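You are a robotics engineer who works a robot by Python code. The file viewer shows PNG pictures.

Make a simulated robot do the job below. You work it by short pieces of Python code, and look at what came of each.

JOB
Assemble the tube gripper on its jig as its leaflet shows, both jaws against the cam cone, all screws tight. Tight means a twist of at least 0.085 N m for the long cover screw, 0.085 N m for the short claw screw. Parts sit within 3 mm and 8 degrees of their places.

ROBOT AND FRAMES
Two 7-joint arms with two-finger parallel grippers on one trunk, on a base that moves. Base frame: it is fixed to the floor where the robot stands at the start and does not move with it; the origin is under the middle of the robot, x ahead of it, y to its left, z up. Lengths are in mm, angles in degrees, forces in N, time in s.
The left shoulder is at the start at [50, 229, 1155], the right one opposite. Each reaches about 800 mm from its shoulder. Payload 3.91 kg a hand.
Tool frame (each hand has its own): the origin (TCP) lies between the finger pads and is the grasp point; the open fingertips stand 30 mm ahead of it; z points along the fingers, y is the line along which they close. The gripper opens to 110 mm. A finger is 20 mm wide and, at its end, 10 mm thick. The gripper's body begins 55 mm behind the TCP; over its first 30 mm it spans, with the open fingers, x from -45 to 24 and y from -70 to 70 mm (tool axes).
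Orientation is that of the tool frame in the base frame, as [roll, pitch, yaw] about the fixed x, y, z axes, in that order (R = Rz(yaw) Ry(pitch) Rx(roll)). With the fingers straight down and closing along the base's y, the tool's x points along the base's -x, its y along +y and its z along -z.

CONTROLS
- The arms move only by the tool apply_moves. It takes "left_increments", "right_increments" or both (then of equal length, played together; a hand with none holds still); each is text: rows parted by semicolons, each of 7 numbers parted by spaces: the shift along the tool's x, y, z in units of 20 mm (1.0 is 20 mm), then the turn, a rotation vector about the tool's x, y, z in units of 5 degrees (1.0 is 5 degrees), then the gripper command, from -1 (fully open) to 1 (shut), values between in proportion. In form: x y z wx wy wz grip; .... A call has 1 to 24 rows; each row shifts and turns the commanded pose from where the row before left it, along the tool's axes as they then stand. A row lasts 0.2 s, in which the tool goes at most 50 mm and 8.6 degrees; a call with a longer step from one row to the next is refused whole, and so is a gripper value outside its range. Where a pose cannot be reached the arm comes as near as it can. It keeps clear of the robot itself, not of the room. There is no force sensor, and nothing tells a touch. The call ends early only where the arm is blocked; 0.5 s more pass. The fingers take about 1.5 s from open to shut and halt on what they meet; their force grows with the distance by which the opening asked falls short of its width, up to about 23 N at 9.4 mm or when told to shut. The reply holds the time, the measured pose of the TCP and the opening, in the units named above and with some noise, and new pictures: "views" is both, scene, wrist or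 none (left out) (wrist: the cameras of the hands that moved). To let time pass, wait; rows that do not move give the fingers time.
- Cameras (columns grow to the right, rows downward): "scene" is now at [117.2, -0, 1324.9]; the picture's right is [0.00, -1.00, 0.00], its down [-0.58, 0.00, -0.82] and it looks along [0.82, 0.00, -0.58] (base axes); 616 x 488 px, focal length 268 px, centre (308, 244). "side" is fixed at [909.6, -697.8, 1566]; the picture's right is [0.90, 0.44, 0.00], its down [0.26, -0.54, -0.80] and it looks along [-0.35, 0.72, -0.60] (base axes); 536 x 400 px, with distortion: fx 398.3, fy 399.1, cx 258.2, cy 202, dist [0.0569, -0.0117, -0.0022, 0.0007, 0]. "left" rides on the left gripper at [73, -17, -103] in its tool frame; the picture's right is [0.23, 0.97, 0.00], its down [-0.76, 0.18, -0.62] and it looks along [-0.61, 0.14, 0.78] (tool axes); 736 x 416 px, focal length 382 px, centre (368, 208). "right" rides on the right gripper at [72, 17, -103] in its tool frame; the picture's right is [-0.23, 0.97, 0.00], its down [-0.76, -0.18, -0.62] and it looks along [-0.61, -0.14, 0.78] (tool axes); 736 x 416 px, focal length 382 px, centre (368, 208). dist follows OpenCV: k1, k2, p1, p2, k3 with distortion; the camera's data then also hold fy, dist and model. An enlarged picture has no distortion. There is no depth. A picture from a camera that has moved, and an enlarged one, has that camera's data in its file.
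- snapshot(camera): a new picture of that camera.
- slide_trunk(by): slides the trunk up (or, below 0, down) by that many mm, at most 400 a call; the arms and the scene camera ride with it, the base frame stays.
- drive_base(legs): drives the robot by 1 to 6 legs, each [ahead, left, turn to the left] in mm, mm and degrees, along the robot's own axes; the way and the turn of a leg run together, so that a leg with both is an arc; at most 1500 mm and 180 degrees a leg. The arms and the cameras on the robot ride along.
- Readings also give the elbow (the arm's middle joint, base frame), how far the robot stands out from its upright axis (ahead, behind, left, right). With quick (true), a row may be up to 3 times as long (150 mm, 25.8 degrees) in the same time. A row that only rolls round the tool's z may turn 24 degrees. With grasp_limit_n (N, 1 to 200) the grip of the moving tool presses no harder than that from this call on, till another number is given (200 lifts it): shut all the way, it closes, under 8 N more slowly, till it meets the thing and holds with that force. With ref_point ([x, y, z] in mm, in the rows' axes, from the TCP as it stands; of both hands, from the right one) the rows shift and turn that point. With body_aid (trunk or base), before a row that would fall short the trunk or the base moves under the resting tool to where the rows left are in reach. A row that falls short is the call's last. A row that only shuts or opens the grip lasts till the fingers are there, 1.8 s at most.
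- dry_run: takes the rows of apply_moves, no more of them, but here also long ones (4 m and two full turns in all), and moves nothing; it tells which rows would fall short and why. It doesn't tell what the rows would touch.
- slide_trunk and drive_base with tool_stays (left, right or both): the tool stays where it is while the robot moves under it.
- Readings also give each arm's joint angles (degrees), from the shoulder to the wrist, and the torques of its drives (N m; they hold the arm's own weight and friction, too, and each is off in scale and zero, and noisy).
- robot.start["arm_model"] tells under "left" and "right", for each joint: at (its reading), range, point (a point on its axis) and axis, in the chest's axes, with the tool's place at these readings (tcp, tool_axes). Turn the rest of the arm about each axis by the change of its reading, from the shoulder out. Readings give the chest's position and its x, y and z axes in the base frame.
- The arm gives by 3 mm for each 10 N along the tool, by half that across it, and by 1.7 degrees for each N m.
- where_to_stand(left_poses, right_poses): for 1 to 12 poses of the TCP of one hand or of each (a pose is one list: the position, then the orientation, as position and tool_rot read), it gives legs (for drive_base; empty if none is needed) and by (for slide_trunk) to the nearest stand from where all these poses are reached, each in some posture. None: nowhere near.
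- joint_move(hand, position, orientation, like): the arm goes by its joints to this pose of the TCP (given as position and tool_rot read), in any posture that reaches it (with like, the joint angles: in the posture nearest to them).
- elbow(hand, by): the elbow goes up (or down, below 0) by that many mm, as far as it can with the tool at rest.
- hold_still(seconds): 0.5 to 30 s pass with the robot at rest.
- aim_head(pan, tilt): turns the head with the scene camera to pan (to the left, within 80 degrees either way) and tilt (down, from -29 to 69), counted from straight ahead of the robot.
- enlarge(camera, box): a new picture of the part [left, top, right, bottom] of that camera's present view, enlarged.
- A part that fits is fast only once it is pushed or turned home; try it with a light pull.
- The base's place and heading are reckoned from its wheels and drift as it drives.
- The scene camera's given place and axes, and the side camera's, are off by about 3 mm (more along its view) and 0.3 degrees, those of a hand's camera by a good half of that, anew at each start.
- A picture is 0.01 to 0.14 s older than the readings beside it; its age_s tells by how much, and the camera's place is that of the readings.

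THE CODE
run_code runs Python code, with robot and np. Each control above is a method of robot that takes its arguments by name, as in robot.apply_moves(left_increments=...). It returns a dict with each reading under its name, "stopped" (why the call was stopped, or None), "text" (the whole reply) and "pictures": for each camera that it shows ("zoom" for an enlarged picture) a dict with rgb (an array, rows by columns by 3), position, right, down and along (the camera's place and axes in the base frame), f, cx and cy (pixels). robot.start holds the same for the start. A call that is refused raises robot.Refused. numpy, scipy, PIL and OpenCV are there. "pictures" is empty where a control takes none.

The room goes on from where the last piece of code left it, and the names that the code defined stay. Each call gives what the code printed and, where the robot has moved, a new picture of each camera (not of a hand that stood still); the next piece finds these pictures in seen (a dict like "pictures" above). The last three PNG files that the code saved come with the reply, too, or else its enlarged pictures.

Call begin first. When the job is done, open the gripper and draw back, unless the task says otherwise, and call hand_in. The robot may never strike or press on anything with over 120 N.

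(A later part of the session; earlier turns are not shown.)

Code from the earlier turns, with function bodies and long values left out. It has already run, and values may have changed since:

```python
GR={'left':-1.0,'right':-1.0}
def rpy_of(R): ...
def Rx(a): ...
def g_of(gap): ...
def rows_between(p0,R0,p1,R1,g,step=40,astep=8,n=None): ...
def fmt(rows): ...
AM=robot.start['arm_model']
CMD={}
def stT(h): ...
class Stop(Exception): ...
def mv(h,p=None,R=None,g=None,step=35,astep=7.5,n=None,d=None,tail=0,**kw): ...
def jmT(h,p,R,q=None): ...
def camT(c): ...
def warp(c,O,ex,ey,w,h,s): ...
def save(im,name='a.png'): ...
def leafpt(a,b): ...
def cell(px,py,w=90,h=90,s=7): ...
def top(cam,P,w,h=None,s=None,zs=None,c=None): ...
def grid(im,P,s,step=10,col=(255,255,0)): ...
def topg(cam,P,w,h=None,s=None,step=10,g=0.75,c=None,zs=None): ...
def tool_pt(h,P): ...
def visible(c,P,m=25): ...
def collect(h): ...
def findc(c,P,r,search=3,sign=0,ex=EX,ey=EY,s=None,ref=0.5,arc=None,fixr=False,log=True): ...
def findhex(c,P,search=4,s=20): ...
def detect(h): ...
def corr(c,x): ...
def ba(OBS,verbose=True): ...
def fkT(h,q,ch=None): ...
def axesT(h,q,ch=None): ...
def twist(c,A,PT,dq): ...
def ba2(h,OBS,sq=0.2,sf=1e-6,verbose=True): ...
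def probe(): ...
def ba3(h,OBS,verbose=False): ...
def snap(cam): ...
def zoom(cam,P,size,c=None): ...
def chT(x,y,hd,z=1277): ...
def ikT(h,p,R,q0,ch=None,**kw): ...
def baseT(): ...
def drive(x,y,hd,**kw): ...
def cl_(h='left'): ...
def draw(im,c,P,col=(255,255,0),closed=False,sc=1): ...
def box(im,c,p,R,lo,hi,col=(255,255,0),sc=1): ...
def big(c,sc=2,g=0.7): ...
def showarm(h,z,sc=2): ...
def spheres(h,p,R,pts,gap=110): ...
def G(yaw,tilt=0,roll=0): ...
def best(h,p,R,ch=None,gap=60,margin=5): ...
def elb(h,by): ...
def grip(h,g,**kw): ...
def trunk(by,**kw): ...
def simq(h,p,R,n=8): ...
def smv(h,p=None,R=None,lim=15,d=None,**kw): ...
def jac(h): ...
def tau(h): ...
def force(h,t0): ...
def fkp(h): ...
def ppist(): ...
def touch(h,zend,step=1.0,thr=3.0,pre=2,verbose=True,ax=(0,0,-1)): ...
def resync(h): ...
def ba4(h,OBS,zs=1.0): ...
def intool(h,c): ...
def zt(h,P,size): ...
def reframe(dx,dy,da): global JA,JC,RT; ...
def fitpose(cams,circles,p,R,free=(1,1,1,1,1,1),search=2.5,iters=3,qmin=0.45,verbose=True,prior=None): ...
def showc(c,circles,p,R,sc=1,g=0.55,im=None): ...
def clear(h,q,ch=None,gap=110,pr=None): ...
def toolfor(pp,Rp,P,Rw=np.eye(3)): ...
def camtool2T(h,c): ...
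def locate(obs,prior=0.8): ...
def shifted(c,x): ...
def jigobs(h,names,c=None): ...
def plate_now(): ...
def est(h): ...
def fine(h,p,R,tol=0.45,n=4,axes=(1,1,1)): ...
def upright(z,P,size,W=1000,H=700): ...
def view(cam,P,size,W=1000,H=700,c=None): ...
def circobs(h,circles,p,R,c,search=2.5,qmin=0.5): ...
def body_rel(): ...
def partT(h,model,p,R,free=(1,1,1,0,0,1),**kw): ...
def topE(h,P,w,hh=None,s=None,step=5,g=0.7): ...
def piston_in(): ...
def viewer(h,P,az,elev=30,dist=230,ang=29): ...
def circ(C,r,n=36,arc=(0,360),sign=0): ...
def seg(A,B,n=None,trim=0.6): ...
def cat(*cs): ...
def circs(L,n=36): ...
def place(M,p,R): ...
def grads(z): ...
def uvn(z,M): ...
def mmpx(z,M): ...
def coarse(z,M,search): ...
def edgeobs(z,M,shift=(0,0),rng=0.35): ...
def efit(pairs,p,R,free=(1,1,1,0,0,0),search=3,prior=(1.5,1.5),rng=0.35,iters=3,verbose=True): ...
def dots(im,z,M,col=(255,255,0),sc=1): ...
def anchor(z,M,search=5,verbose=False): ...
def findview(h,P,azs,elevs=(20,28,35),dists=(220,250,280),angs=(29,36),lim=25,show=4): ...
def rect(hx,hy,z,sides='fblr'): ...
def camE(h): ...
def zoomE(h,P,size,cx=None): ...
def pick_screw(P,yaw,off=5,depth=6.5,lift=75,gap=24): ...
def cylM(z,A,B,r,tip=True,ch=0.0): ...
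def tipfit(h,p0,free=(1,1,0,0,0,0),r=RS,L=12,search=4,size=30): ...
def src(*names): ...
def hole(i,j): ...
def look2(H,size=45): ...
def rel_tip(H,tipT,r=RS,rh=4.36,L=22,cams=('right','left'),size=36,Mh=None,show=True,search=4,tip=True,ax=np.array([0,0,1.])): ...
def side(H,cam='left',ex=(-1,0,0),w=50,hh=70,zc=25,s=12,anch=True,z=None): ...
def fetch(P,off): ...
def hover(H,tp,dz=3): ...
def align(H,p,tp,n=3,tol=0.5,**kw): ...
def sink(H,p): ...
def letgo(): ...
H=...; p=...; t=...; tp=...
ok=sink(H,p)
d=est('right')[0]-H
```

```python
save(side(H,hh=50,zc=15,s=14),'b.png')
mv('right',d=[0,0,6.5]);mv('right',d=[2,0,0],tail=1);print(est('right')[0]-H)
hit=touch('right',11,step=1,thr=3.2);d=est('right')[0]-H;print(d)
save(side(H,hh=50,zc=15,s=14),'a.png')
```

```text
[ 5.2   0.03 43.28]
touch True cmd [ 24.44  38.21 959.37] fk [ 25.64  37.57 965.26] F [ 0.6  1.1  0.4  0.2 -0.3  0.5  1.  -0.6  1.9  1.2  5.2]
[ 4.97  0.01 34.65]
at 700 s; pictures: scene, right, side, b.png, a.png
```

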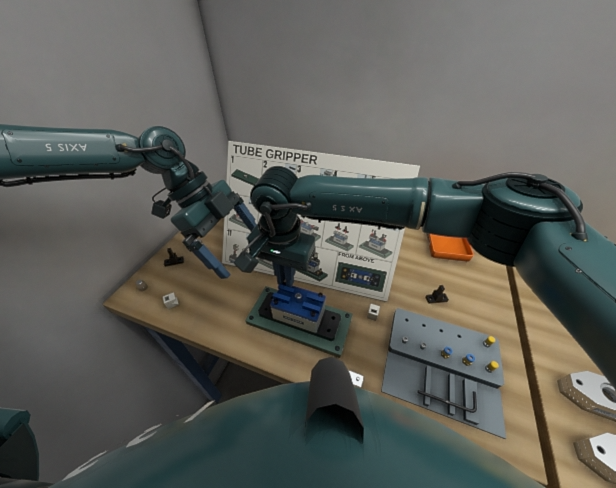

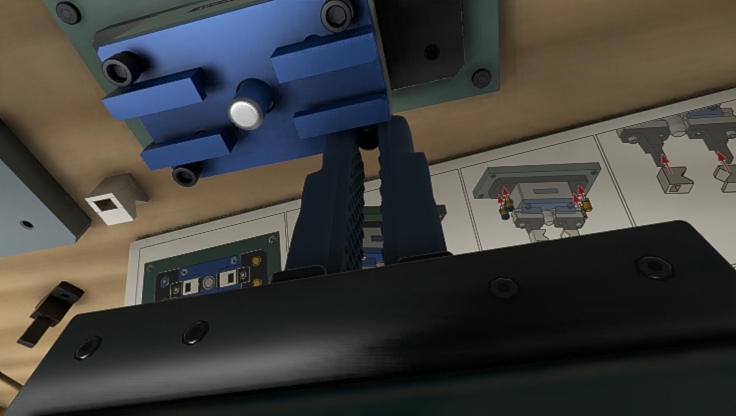

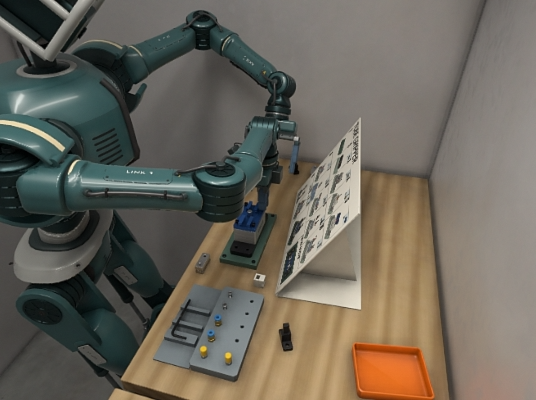

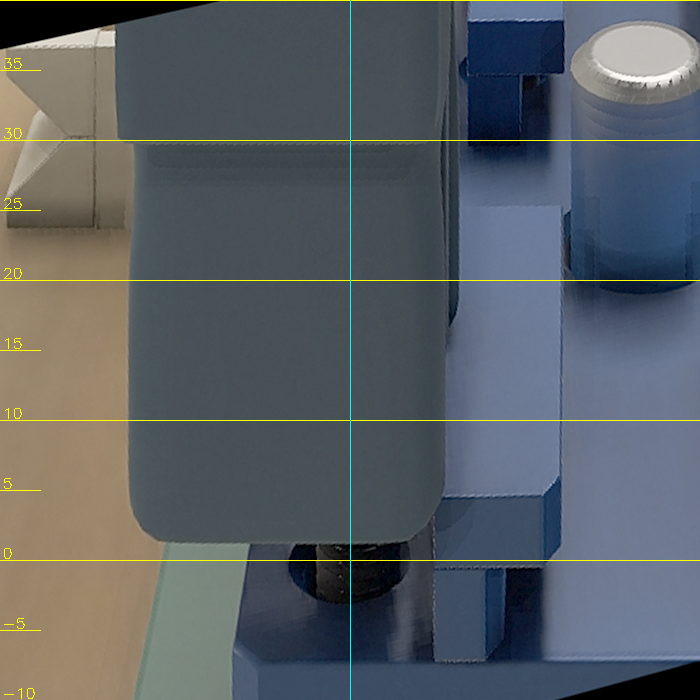

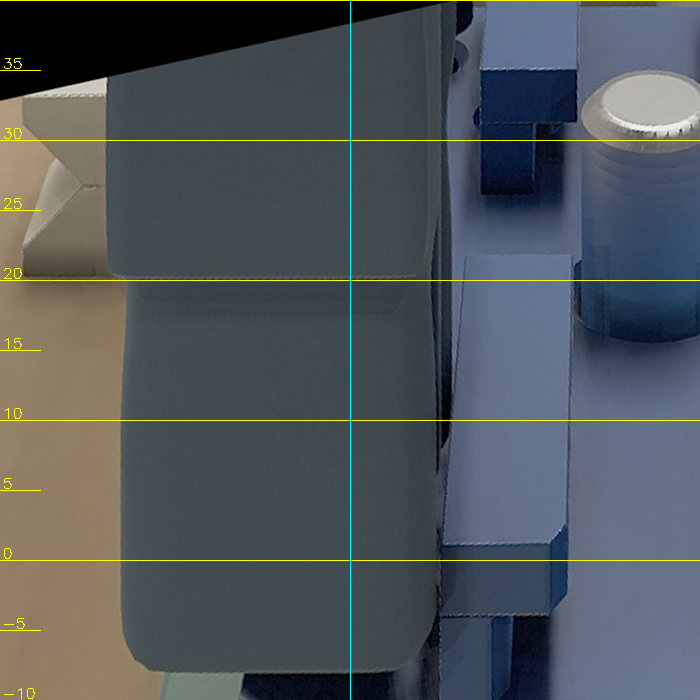

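```python
letgo()
smv('right',[20,-250,1000],G(0),step=30)
save(view('left',[0,0,935],70)['rgb'],'b.png')
for yaw in (0,-90,90,-180):
  for P in ([-45,-295,960],[-45,-295,895]):
    print(yaw,P,simq('right',P,G(yaw)))
```

```text
gap 22.4 
right p [  26.55   37.21 1007.9 ] err [ 2.1  -1.01  2.53] rerr [-0.06 -0.17  0.06] gap 22.4 j [ 88   0 -91  80 -92  88 -85] elb [  32. -261. 1208.] t 703.1 
    {'leaf': (116, 'fing'), 'wallL': (343, 'body'), 'wallB': (379, 'upper'), 'other': (33, 'body/back')}
right p [  19.86 -250.12 1005.3 ] err [-0.14 -0.12  5.3 ] rerr [0.   0.   0.05] gap 22.4 j [ 88  56 -92 128 -94  87 -92] elb [  -9. -549. 1212.] t 705.5 
0 [-45, -295, 960] (array([  81.09,   66.5 ,  -98.48,  141.73, -105.38,   82.6 ,  -87.8 ]), np.float64(0.0006893104394639303), {'leaf': (152, 'fing'), 'wallL': (636, 'body'), 'wallB': (409, 'back'), 'other': (318, 'body/fing')})
0 [-45, -295, 895] (array([  72.8 ,   63.74, -104.49,  136.34, -117.62,   75.66,  -87.17]), np.float64(0.0010177880989619744), {'leaf': (148, 'fing'), 'wallL': (636, 'body'), 'wallB': (409, 'back'), 'other': (317, 'body/fing')})
-90 [-45, -295, 960] (array([  77.85,   66.64,  -95.01,  141.75, -105.75,   83.89,    1.86]), np.float64(0.00261643424295798), {'leaf': (149, 'fing'), 'wallL': (617, 'cam'), 'wallB': (404, 'back'), 'other': (303, 'cam/fing')})
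-90 [-45, -295, 895] (array([  67.47,   64.21,  -98.65,  136.35, -118.24,   77.84,    1.67]), np.float64(0.0028429525998901048), {'leaf': (146, 'fing'), 'wallL': (617, 'cam'), 'wallB': (404, 'back'), 'other': (295, 'cam/fing')})
90 [-45, -295, 960] (array([ 124.12,   51.53, -146.5 ,  141.76,  -99.48,   56.59, -171.5 ]), np.float64(0.3825826930418339), {'leaf': (155, 'fing'), 'wallL': (634, 'body'), 'wallB': (404, 'back'), 'other': (319, 'body/fing')})
90 [-45, -295, 895] (array([  94.39,   58.43, -128.62,  136.32, -115.21,   64.95, -171.5 ]), np.float64(0.03664814809464356), {'leaf': (151, 'fing'), 'wallL': (634, 'body'), 'wallB': (404, 'back'), 'other': (318, 'body/fing')})
-180 [-45, -295, 960] (array([  74.5 ,   66.69,  -91.4 ,  141.73, -106.12,   85.21,   91.49]), np.float64(0.00487961899767381), {'leaf': (147, 'fing'), 'wallL': (601, 'cam'), 'wallB': (400, 'back'), 'other': (291, 'cam/fing')})
-180 [-45, -295, 895] (array([  62.02,   64.43,  -92.68,  136.34, -118.88,   79.99,   90.49]), np.float64(0.00491640567204889), {'leaf': (144, 'fing'), 'wallL': (601, 'cam'), 'wallB': (400, 'back'), 'other': (285, 'cam/fing')})
at 705 s; pictures: scene, right, side, b.png
```

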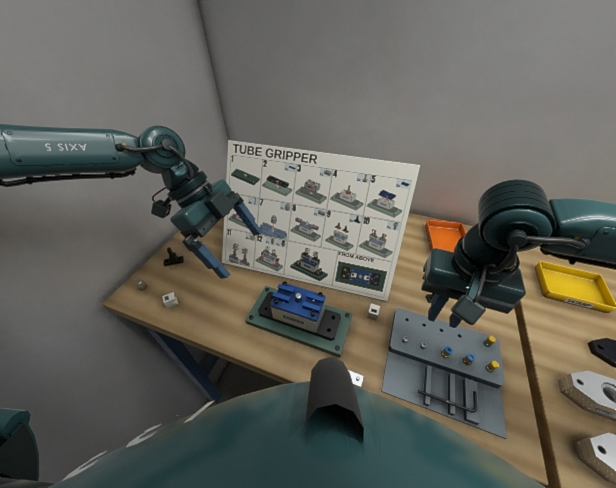

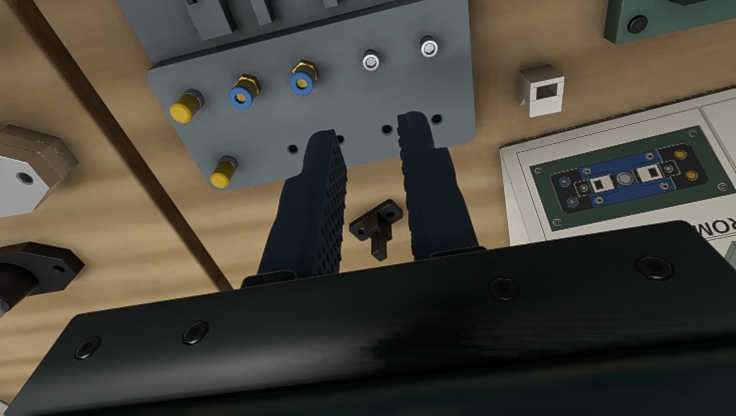

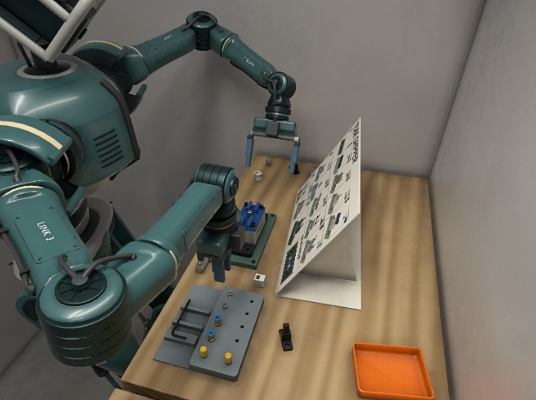

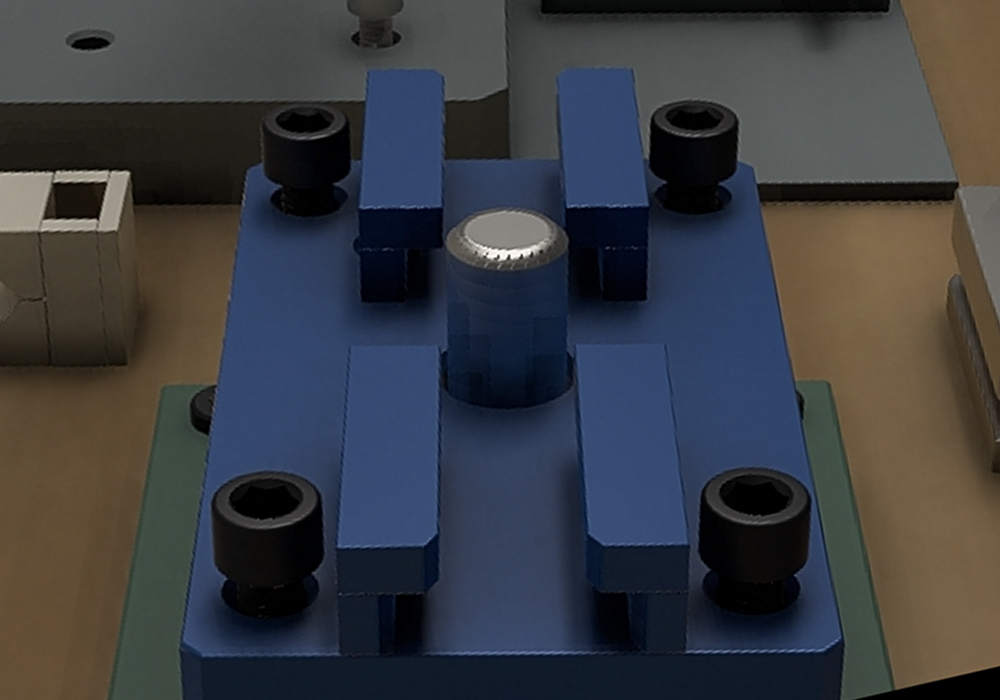

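```python
import time
smv('right',[-15,-295,975],G(0),g=g_of(80),step=25)
(im),z=topE('right',[-45,-295,868],140,100,s=7,step=10)
save(im)
```

```text
right p [ -14.92 -294.91  979.7 ] err [0.08 0.09 4.7 ] rerr [ 0.1  -0.2  -0.05] gap 80.3 j [  84   66  -95  137 -100   84  -93] elb [ -50. -590. 1204.] t 706.4
at 706 s; pictures: scene, right, side, a.png
```

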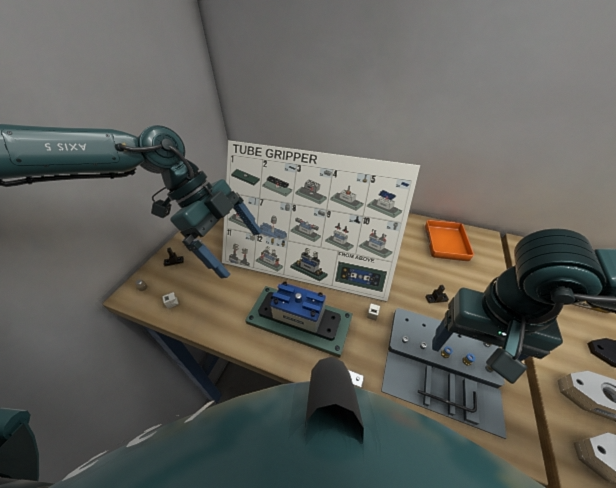

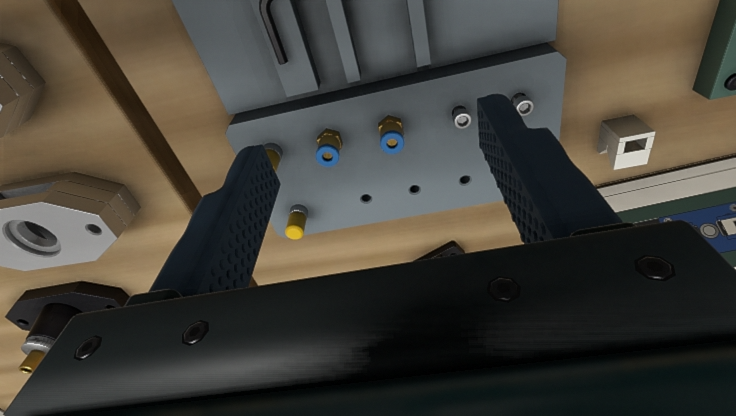

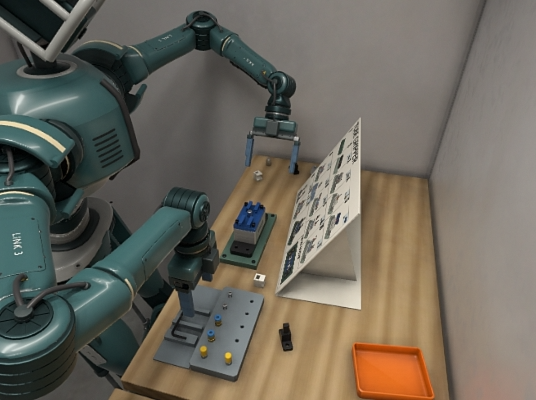

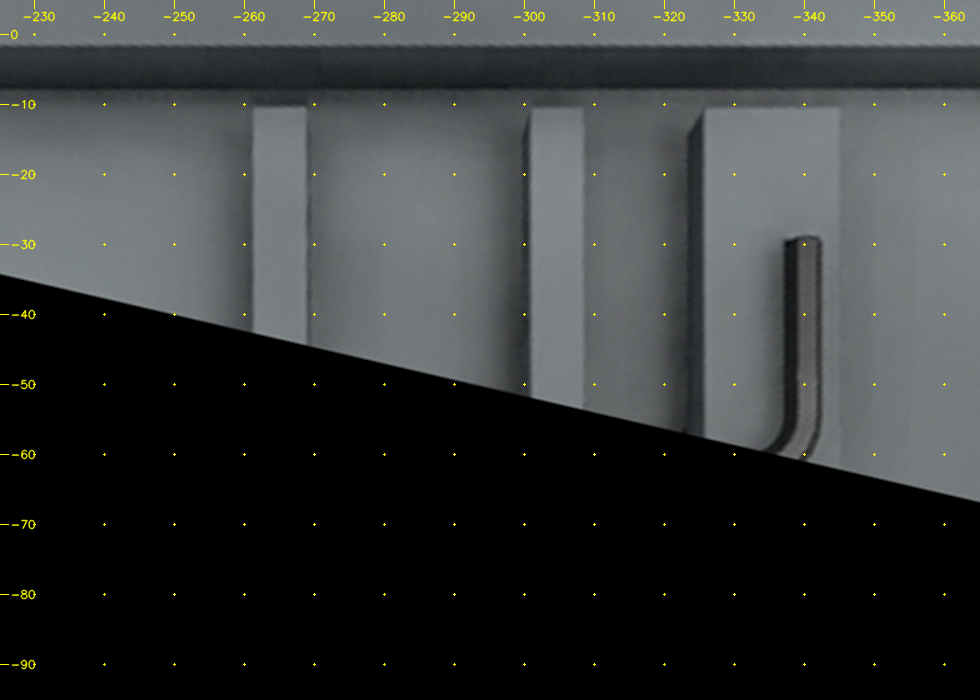

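```python
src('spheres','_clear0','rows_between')
smv('right',[40,-480,1040],G(0),step=30)
for yaw in (90,270):
    for P in ([-62,-286,1000],[-62,-286,893]):
        print(yaw,P,simq('left',P,G(yaw),n=16))
print(AM['left']['range'])
```

```text
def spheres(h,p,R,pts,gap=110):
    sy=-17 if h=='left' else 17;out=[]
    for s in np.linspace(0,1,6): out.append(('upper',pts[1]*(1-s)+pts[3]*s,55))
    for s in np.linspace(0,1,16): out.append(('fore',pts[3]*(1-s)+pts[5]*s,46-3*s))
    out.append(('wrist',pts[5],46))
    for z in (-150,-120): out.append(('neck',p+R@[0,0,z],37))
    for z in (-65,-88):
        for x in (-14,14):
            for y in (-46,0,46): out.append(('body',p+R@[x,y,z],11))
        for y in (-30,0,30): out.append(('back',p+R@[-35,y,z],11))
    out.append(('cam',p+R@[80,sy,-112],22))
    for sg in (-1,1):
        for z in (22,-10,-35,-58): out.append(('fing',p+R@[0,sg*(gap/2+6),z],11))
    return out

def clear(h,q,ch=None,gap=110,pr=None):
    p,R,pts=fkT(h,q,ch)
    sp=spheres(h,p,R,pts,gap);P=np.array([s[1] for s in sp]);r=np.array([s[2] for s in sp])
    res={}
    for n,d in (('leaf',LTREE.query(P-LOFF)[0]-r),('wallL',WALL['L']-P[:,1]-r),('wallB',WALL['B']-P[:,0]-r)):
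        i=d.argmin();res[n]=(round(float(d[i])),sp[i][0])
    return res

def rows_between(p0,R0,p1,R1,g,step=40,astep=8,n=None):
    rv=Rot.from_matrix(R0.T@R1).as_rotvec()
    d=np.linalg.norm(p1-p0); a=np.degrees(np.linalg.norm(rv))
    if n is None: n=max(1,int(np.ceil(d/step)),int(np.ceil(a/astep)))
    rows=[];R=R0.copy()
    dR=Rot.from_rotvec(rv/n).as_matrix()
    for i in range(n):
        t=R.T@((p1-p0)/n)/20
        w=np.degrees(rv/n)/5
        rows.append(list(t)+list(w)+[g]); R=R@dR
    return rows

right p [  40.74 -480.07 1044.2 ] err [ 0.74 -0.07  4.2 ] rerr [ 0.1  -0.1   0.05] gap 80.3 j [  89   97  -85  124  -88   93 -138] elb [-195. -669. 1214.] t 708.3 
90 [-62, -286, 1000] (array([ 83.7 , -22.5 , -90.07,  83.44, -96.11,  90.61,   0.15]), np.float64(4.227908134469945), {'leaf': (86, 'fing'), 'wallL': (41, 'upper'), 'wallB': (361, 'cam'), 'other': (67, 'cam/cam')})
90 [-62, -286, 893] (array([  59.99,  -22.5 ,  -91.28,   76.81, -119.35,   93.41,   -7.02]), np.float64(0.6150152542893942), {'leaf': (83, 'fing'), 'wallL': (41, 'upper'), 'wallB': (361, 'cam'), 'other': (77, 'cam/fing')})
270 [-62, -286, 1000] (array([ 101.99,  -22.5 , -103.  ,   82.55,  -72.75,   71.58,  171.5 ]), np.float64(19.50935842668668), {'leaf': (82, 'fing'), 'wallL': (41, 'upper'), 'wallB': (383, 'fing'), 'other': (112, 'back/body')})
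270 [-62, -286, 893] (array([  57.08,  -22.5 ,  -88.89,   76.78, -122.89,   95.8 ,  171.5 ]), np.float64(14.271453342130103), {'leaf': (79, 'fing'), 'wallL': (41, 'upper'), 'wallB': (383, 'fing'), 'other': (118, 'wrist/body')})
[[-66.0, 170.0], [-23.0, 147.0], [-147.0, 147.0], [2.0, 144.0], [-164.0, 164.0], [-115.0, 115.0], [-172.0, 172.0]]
at 708 s; pictures: scene, right, side
```

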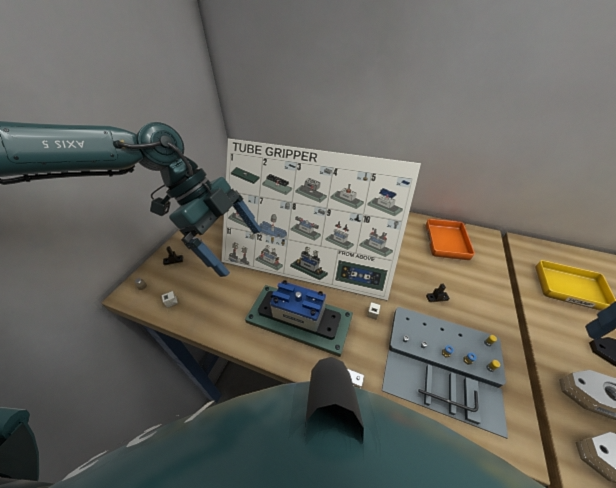

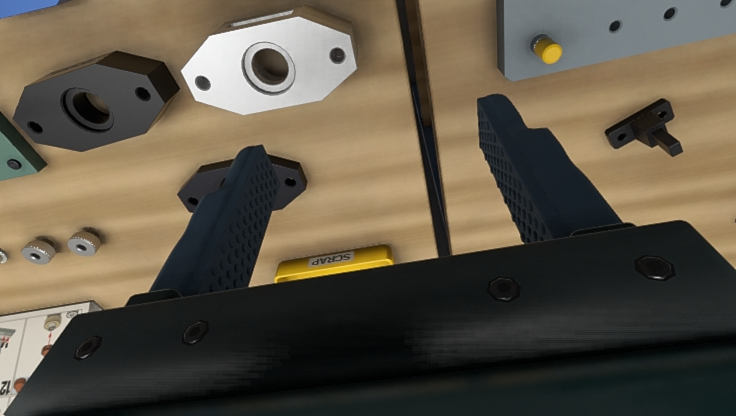

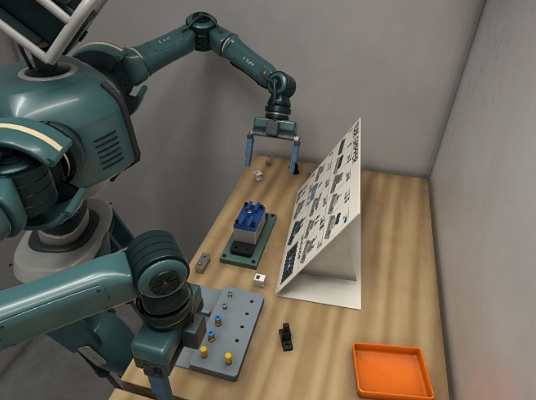

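```python
def dry(h,*poses):
    p0,R0=CMD[h];rows=[]
    for p,R in poses:
        rows+=rows_between(p0,R0,np.array(p,float),R,GR[h],step=150,astep=60);p0,R0=np.array(p,float),R
    r=robot.dry_run(**{h+'_increments':fmt(rows)});print(r['text'][:900]);return r
r=dry('left',([0,0,1060],G(180)),([-40,-150,1030],G(90)),([-62,-286,960],G(90)),([-62,-286,893],G(90)))
for yaw,P in ((90,[-62,-286,960]),(90,[-62,-286,893])):
    for b in best('left',P,G(yaw))[:5]: print(np.round(b[1]),b[2],np.round(b[3]))
Rh=Rx(-90)@G(90);print(Rh)
for P in ([0,-50,1000],[-50,-100,980],[0,-150,980],[0,-100,1020]):
    q,e,pts=ikT('left',P,Rh,[80,0,-90,80,-90,80,0],w=0.01,margin=3);print(P,np.round(q),e,np.round(pts[3]),np.round(pts[5]),clear('left',q))
```

```text
every row is in reach
[[-0. -1.  0.]
 [-0.  0. -1.]
 [ 1. -0. -0.]]
[0, -50, 1000] [ 35.  34. -53.  94. -44.  61. -88.] 0.05324705209921005 [-269.  274. 1003.] [  -0.  140. 1000.] {'leaf': (95, 'fing'), 'wallL': (108, 'upper'), 'wallB': (395, 'fing'), 'other': (341, 'fing/fing')}
[-50, -100, 980] [ 22.  29. -47. 103. -58.  58. -82.] 0.020357156049057596 [-309.  241.  961.] [-50.  90. 980.] {'leaf': (132, 'fing'), 'wallL': (141, 'upper'), 'wallB': (445, 'fing'), 'other': (294, 'fing/fing')}
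[0, -150, 980] [ 28.  17. -50.  92. -63.  58. -81.] 0.006968048513304163 [-258.  192.  955.] [ -0.  40. 980.] {'leaf': (91, 'fing'), 'wallL': (190, 'upper'), 'wallB': (395, 'fing'), 'other': (244, 'fing/fing')}
[0, -100, 1020] [ 33.  26. -49.  98. -55.  58. -78.] 0.027543667365234573 [-258.  239.  981.] [  -0.   90. 1020.] {'leaf': (108, 'fing'), 'wallL': (143, 'upper'), 'wallB': (395, 'fing'), 'other': (290, 'fing/fing')}
at 708 s; pictures: scene, side
```

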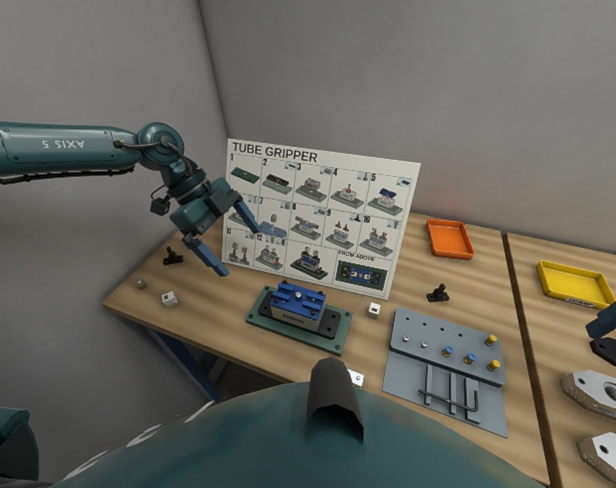

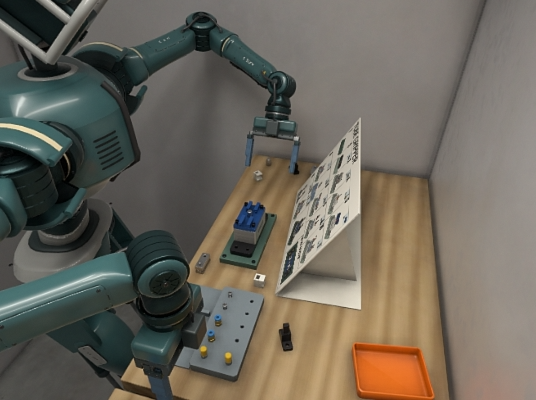

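```python
smv('right',[70,-520,1050],G(0),g=g_of(30),step=30)
smv('left',[0,0,1060],G(180),g=g_of(30),step=25)
smv('left',[-40,-150,1030],G(90),step=25)
print(simq('left',[-62,-270,965],G(90)))
```

```text
right p [  71.73 -520.75 1055.  ] err [ 1.73 -0.75  5.  ] rerr [-0.2  -0.1  -0.05] gap 30.1 j [  88   96  -83  113  -88   95 -147] elb [-189. -667. 1219.] t 709.1 
left p [  -0.13    0.04 1059.7 ] err [-0.13  0.04 -0.3 ] rerr [-0.4   0.2  -0.45] gap 30.1 j [ 115   22 -112  107  -70   72   62] elb [-155.  245. 1333.] t 712.3 
left p [ -40.58 -151.48 1029.5 ] err [-0.58 -1.48 -0.5 ] rerr [-0.3   0.   -0.25] gap 30.1 j [ 105    0 -102  103  -78   75   -6] elb [ -89.  138. 1293.] t 715.3 
(array([  93.17,  -22.5 , -103.59,   84.62,  -85.57,   75.56,    0.5 ]), np.float64(0.008456162894886326), {'leaf': (177, 'fing'), 'wallL': (260, 'upper'), 'wallB': (453, 'body'), 'other': (128, 'wrist/upper')})
at 715 s; pictures: scene, right, left, side
```

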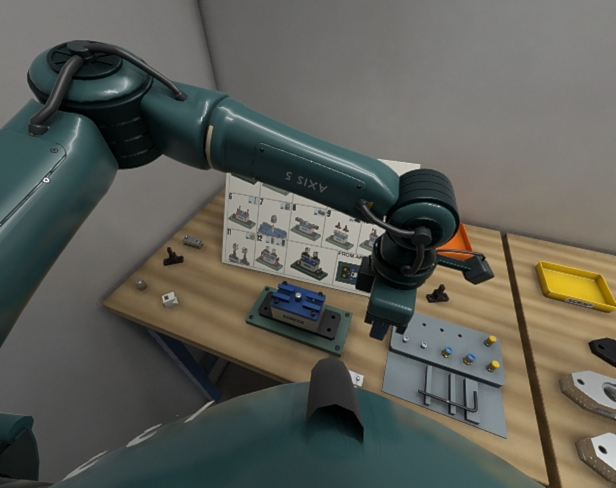

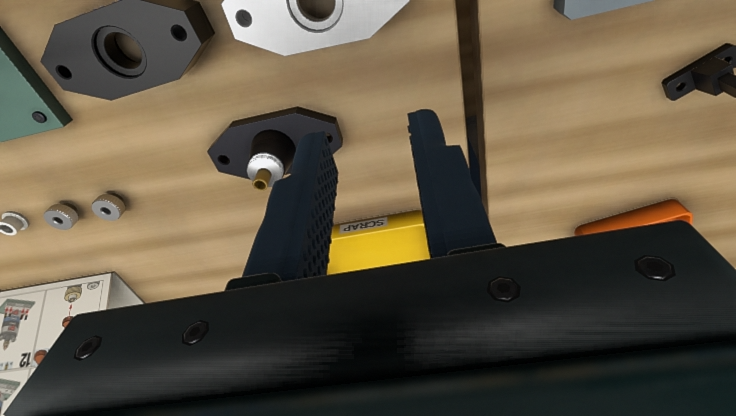

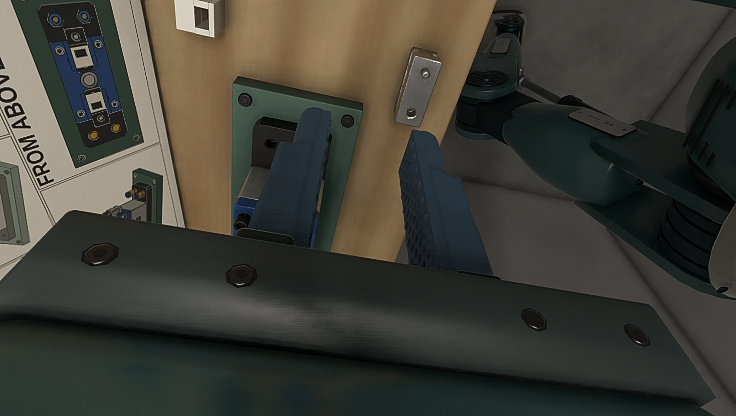

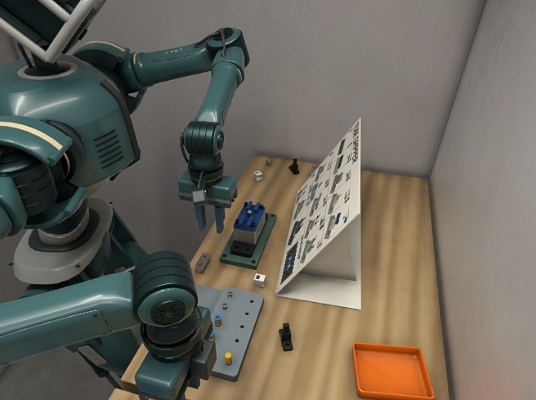

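```python
smv('left',[-62,-286,940],G(90),step=22)
im,z=topE('left',[-55,-295,868],110,70,s=9,step=10)
save(im)
```

```text
REFUSE [  68.  -22.  -90.   81. -112.   94.   -3.] 2.1 {'leaf': (173, 'fing'), 'wallL': (262, 'upper'), 'wallB': (453, 'body'), 'other': (131, 'wrist/upper')}
Traceback (most recent call last):
  File "code126", line 1, in <module>
    smv('left',[-62,-286,940],G(90),step=22)
    ~~~^^^^^^^^^^^^^^^^^^^^^^^^^^^^^^^^^^^^^
  File "code45", line 15, in smv
    print('REFUSE',np.round(q),round(e,1),c);raise Stop()
                                             ^^^^^^^^^^^^
Stop
at 715 s; pictures: none, as the robot has not moved
```

```python
r=dry('left',([-62,-286,940],G(90)),([-62,-286,893],G(90)))
mv('left',[-62,-286,940],G(90),step=22,tail=1);stT('left');cl_('left')
im,z=topE('left',[-55,-295,868],110,70,s=9,step=10)
save(im)
```

```text
every row is in reach
left p [ -62.89 -288.38  939.5 ] err [-0.89 -2.38 -0.5 ] rerr [-0.3   0.2  -0.25] gap 30.1 j [  74  -24  -95   80 -104   88   -2] elb [ -90.   12. 1142.] t 717.5 
{'leaf': (194, 'fing'), 'wallL': (305, 'upper'), 'wallB': (472, 'body'), 'other': (130, 'cam/body')}
at 717 s; pictures: scene, left, side, a.png
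```

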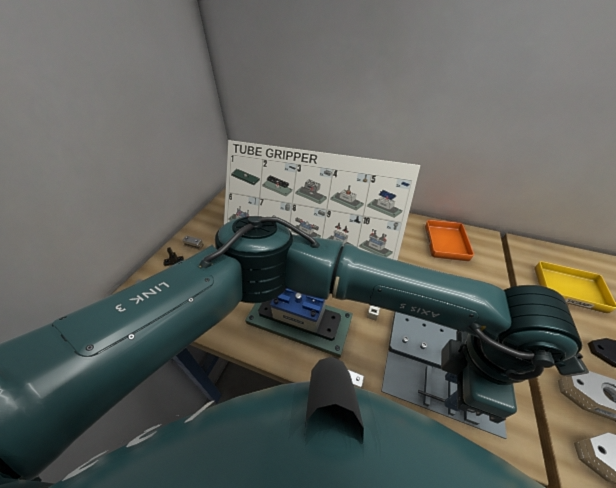

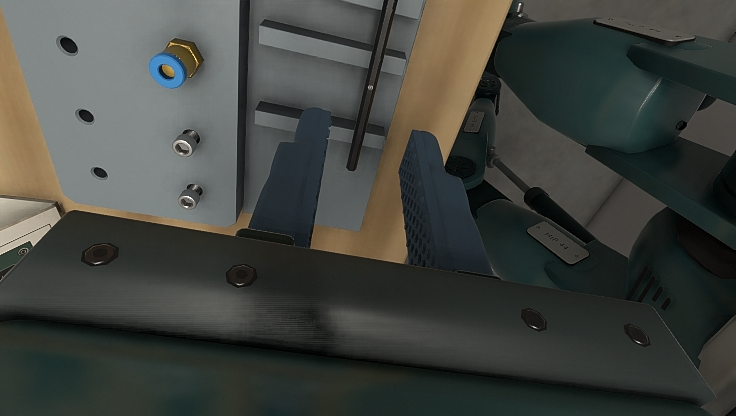

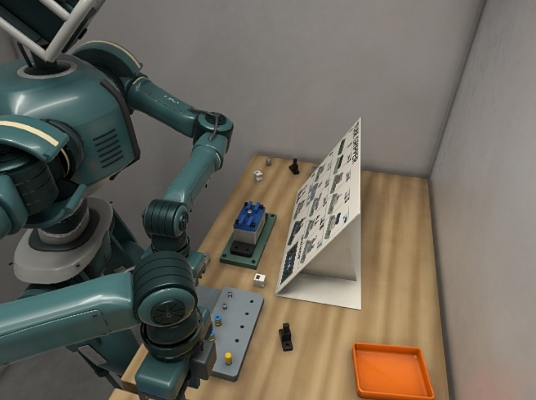

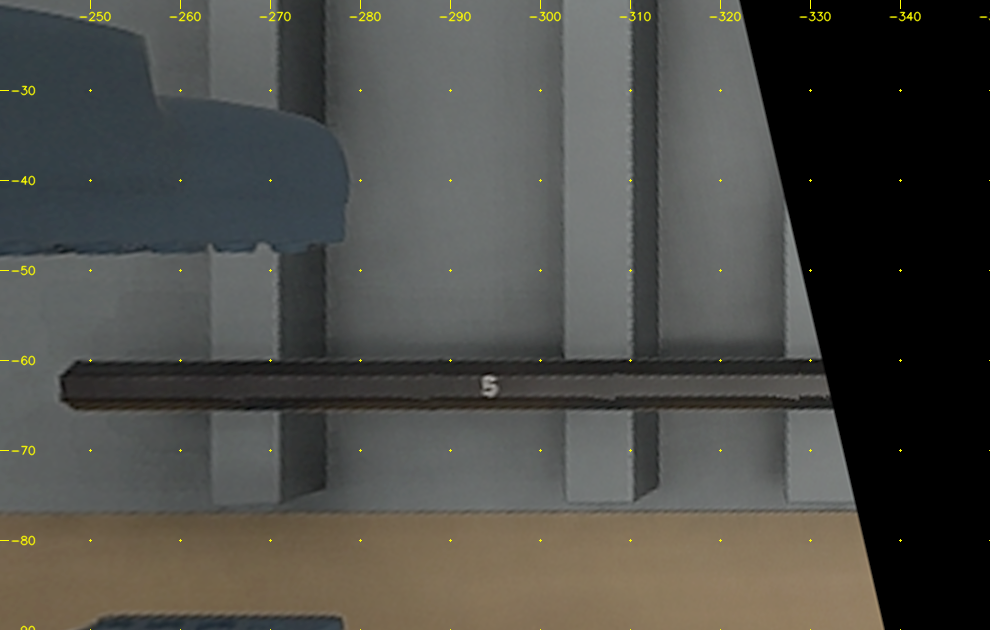

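```python
R=G(90);pg=np.array([-62.7,-285.5,889.5])
mv('left',d=[0,0,-30],step=12,g=g_of(24),tail=1);fine('left',[pg[0],pg[1],908],R,tol=0.6,n=2)
im,z=topE('left',[-62,-285,866],70,40,s=14,step=5)
mv('left',d=pg-est('left')[0],step=6,tail=1);print(est('left')[0]-pg);stT('left')
save(im)
save(big(zoom('left',[-62,-285,866],50),1.4),'b.png')
```

```text
fine left err [0.59 0.45 0.64] [-0.21  0.22  0.24]
[-0.97 -1.79  0.79]
left p [ -62.78 -287.69  890.9 ] err [-0.73 -2.62  2.36] rerr [-0.38  0.06 -0.07] gap 24.1 j [  68  -23  -99   76 -109   85   -3] elb [-105.    7. 1111.] t 720.9
at 721 s; pictures: scene, left, side, a.png, b.png
```

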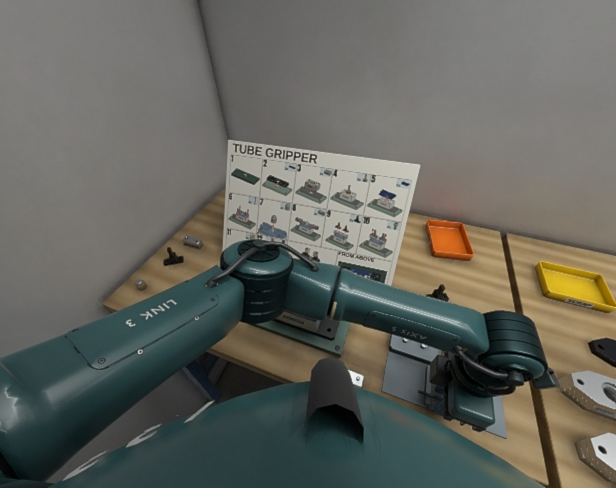

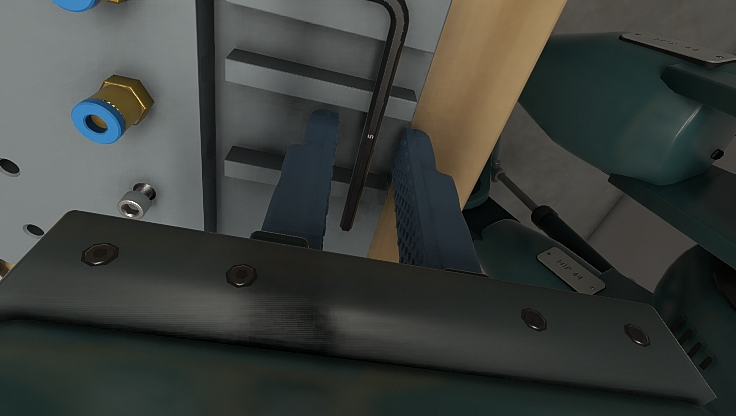

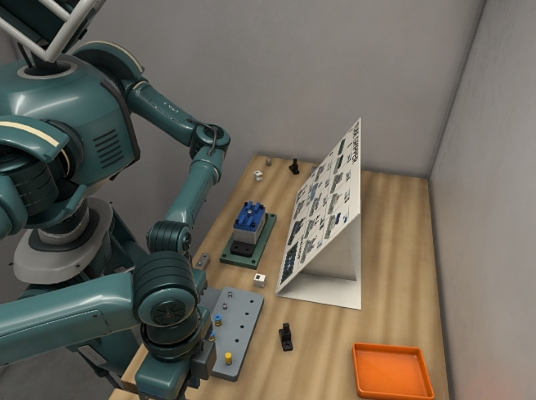

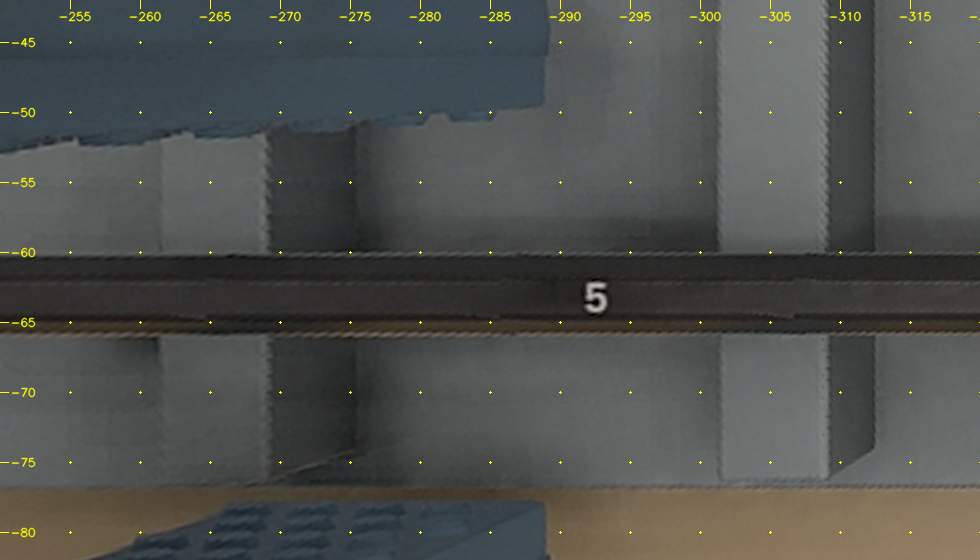

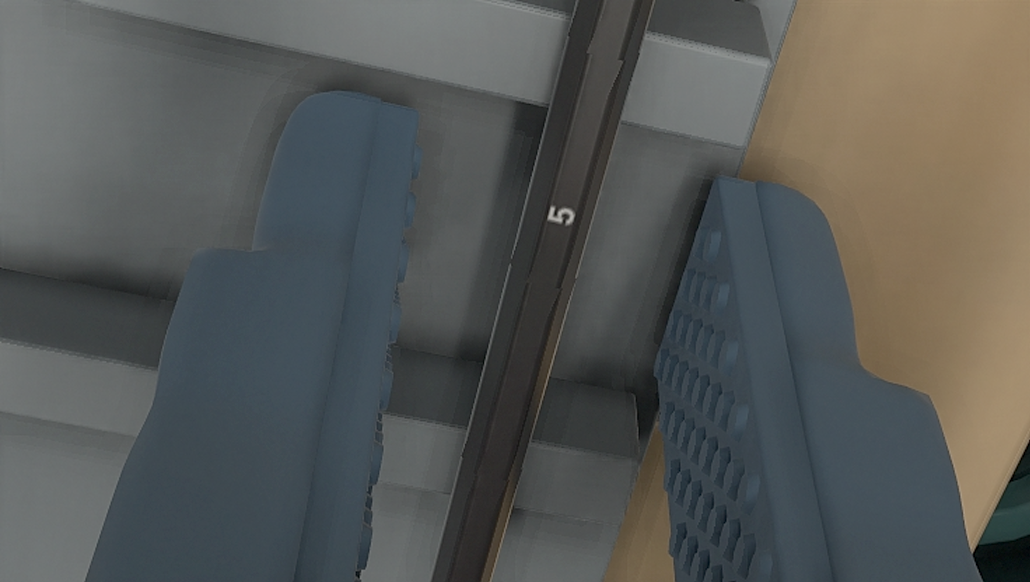

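```python
mv('left',d=[0.5,1.5,0],tail=1)
grip('left',1)
KEYHOME=est('left');print(KEYHOME[0],rpy_of(KEYHOME[1]));stT('left')
zk0=zt('left',[25,0,22],90)
mv('left',d=[0,0,12],step=4);mv('left',d=[0,0,50],step=15,tail=1);stT('left')
zk1=zt('left',[25,0,22],90)
save(np.vstack([big(zk0,1.3),big(zk1,1.3)]))
```

```text
gap 4.8 
[ -63.64 -284.96  889.09] [179.9   -0.19 -89.7 ]
left p [ -63.   -284.61  889.1 ] err [-1.45 -1.04  0.56] rerr [-0.38 -0.04 -0.07] gap 4.8 j [  68  -23  -99   76 -109   85   -3] elb [-100.   10. 1112.] t 722.8 
left p [ -62.53 -284.18  951.4 ] err [-0.98 -0.61  0.86] rerr [-0.28  0.06 -0.07] gap 4.8 j [  74  -23  -93   81 -105   91   -1] elb [ -89.   16. 1142.] t 725.0
at 725 s; pictures: scene, left, side, a.png
```

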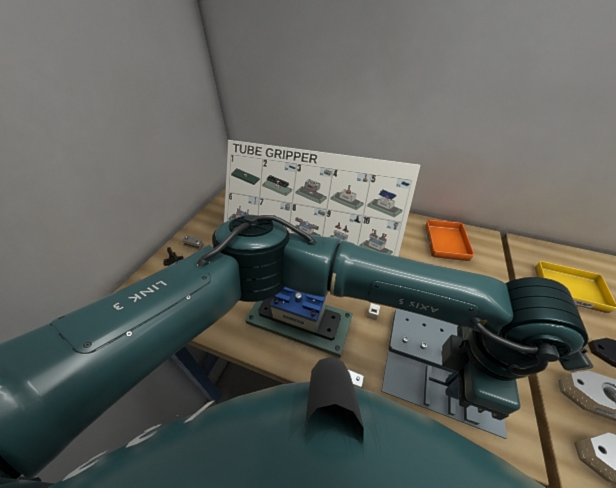

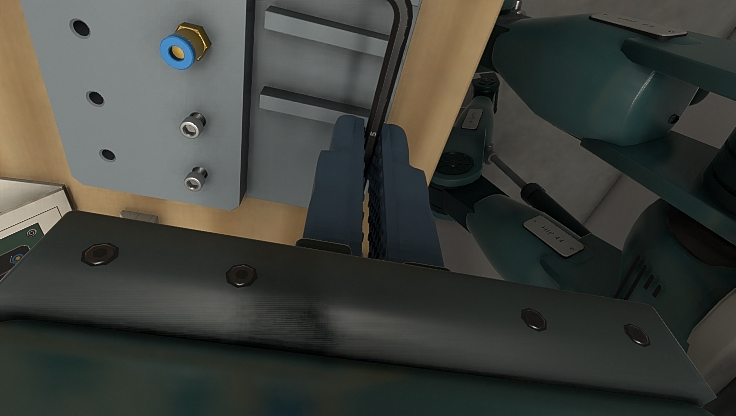

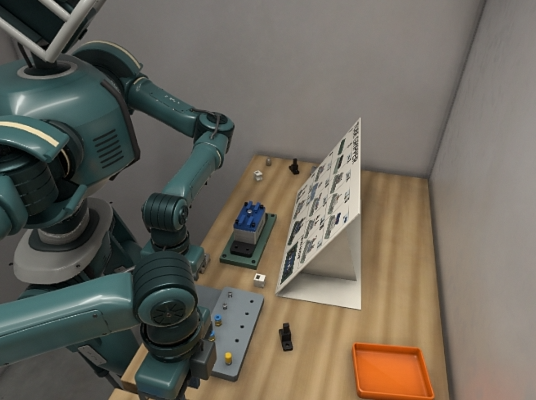

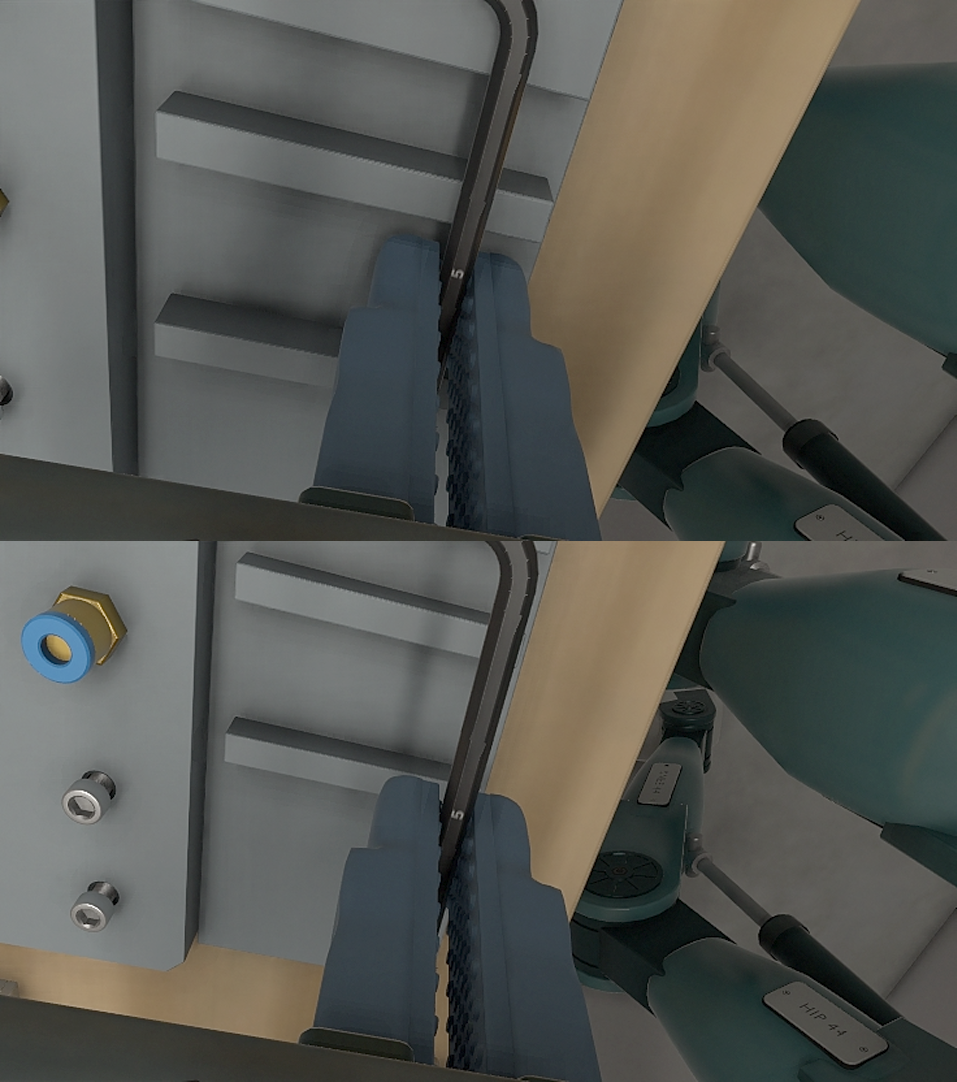

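```python
mv('left',[-40,-170,1030],G(90),step=25);stT('left')
Rh=Rx(-90)@G(90)
r=dry('left',([-20,-110,1035],Rh))
print(simq('left',[-20,-110,1035],Rh))
smv('left',[-30,-140,1035],Rx(-45)@G(90),step=25,astep=6)
smv('left',[-20,-110,1035],Rh,step=25,astep=6)
```

```text
left p [ -39.31 -169.61 1031.5 ] err [0.69 0.39 1.5 ] rerr [-0.5  -0.1  -0.15] gap 4.8 j [ 82  -3 -82 100 -97  99  -4] elb [ -81.  126. 1176.] t 726.6 
every row is in reach
(array([ 28.09,  24.47, -44.67, 104.12, -62.09,  58.51, -71.43]), np.float64(0.005067085660556947), {'leaf': (137, 'body'), 'wallL': (124, 'upper'), 'wallB': (430, 'body'), 'other': (209, 'cam/upper')})
left p [ -30.98 -141.47 1037.4 ] err [-0.98 -1.47  2.4 ] rerr [-0.2   0.07 -0.32] gap 4.8 j [ 60  23 -67 114 -94  68 -25] elb [-163.  245. 1075.] t 728.7 
left p [ -21.26 -109.7  1035.  ] err [-1.26  0.3   0.  ] rerr [-0.48  0.14  0.05] gap 4.8 j [ 29  26 -47 104 -60  57 -73] elb [-270.  233.  974.] t 730.7
at 731 s; pictures: scene, left, side
```

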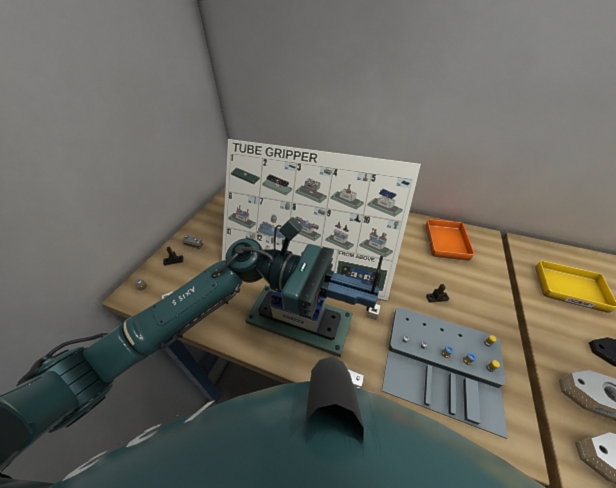

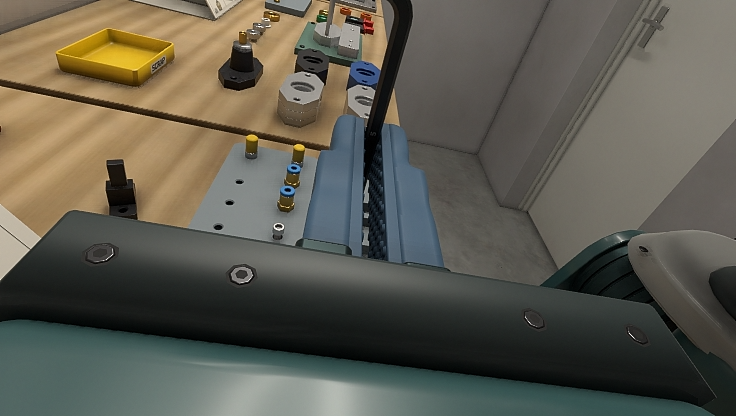

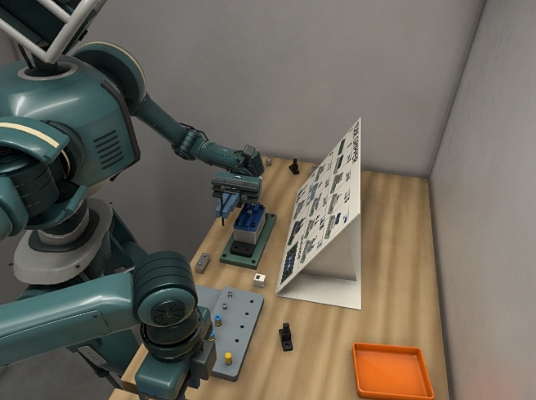

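```python
smv('right',[20,-330,1130],G(0),g=g_of(26),step=30)
smv('right',[-21,-131,1140],G(0),step=25)
fine('left',[-21,-110,1035],Rh,tol=1.2,n=2)
pl,Rl=est('left');K=pl+Rl@[55,0,20.6];print(K)
zr=zoomE('right',K,50);zl=zoomE('left',K-[0,0,20],70)
im=big(zr,1.4,0.6);draw(im,zr,[K-[0,0,50],K,K+[33,0,0]],sc=1.4)
im2=big(zl,1.4,0.6);draw(im2,zl,[K-[0,0,50],K,K+[33,0,0]],sc=1.4)
save(np.vstack([im,im2]))
```

```text
right p [  20.27 -327.65 1133.9 ] err [0.27 2.35 3.9 ] rerr [-0.4  -0.2  -0.15] gap 25.7 j [ 102   70  -81  128  -74  104 -104] elb [ -67. -606. 1250.] t 732.9 
right p [ -20.19 -129.01 1143.2 ] err [0.81 1.99 3.2 ] rerr [-0.2  -0.1  -0.05] gap 25.7 j [105  30 -83 116 -72  97 -76] elb [  34. -421. 1293.] t 735.2 
fine left err [-0.37  0.38 -0.07] [-0.27  0.11 -0.06]
[ -21.29 -129.96 1090.03]
at 736 s; pictures: scene, right, left, side, a.png
```

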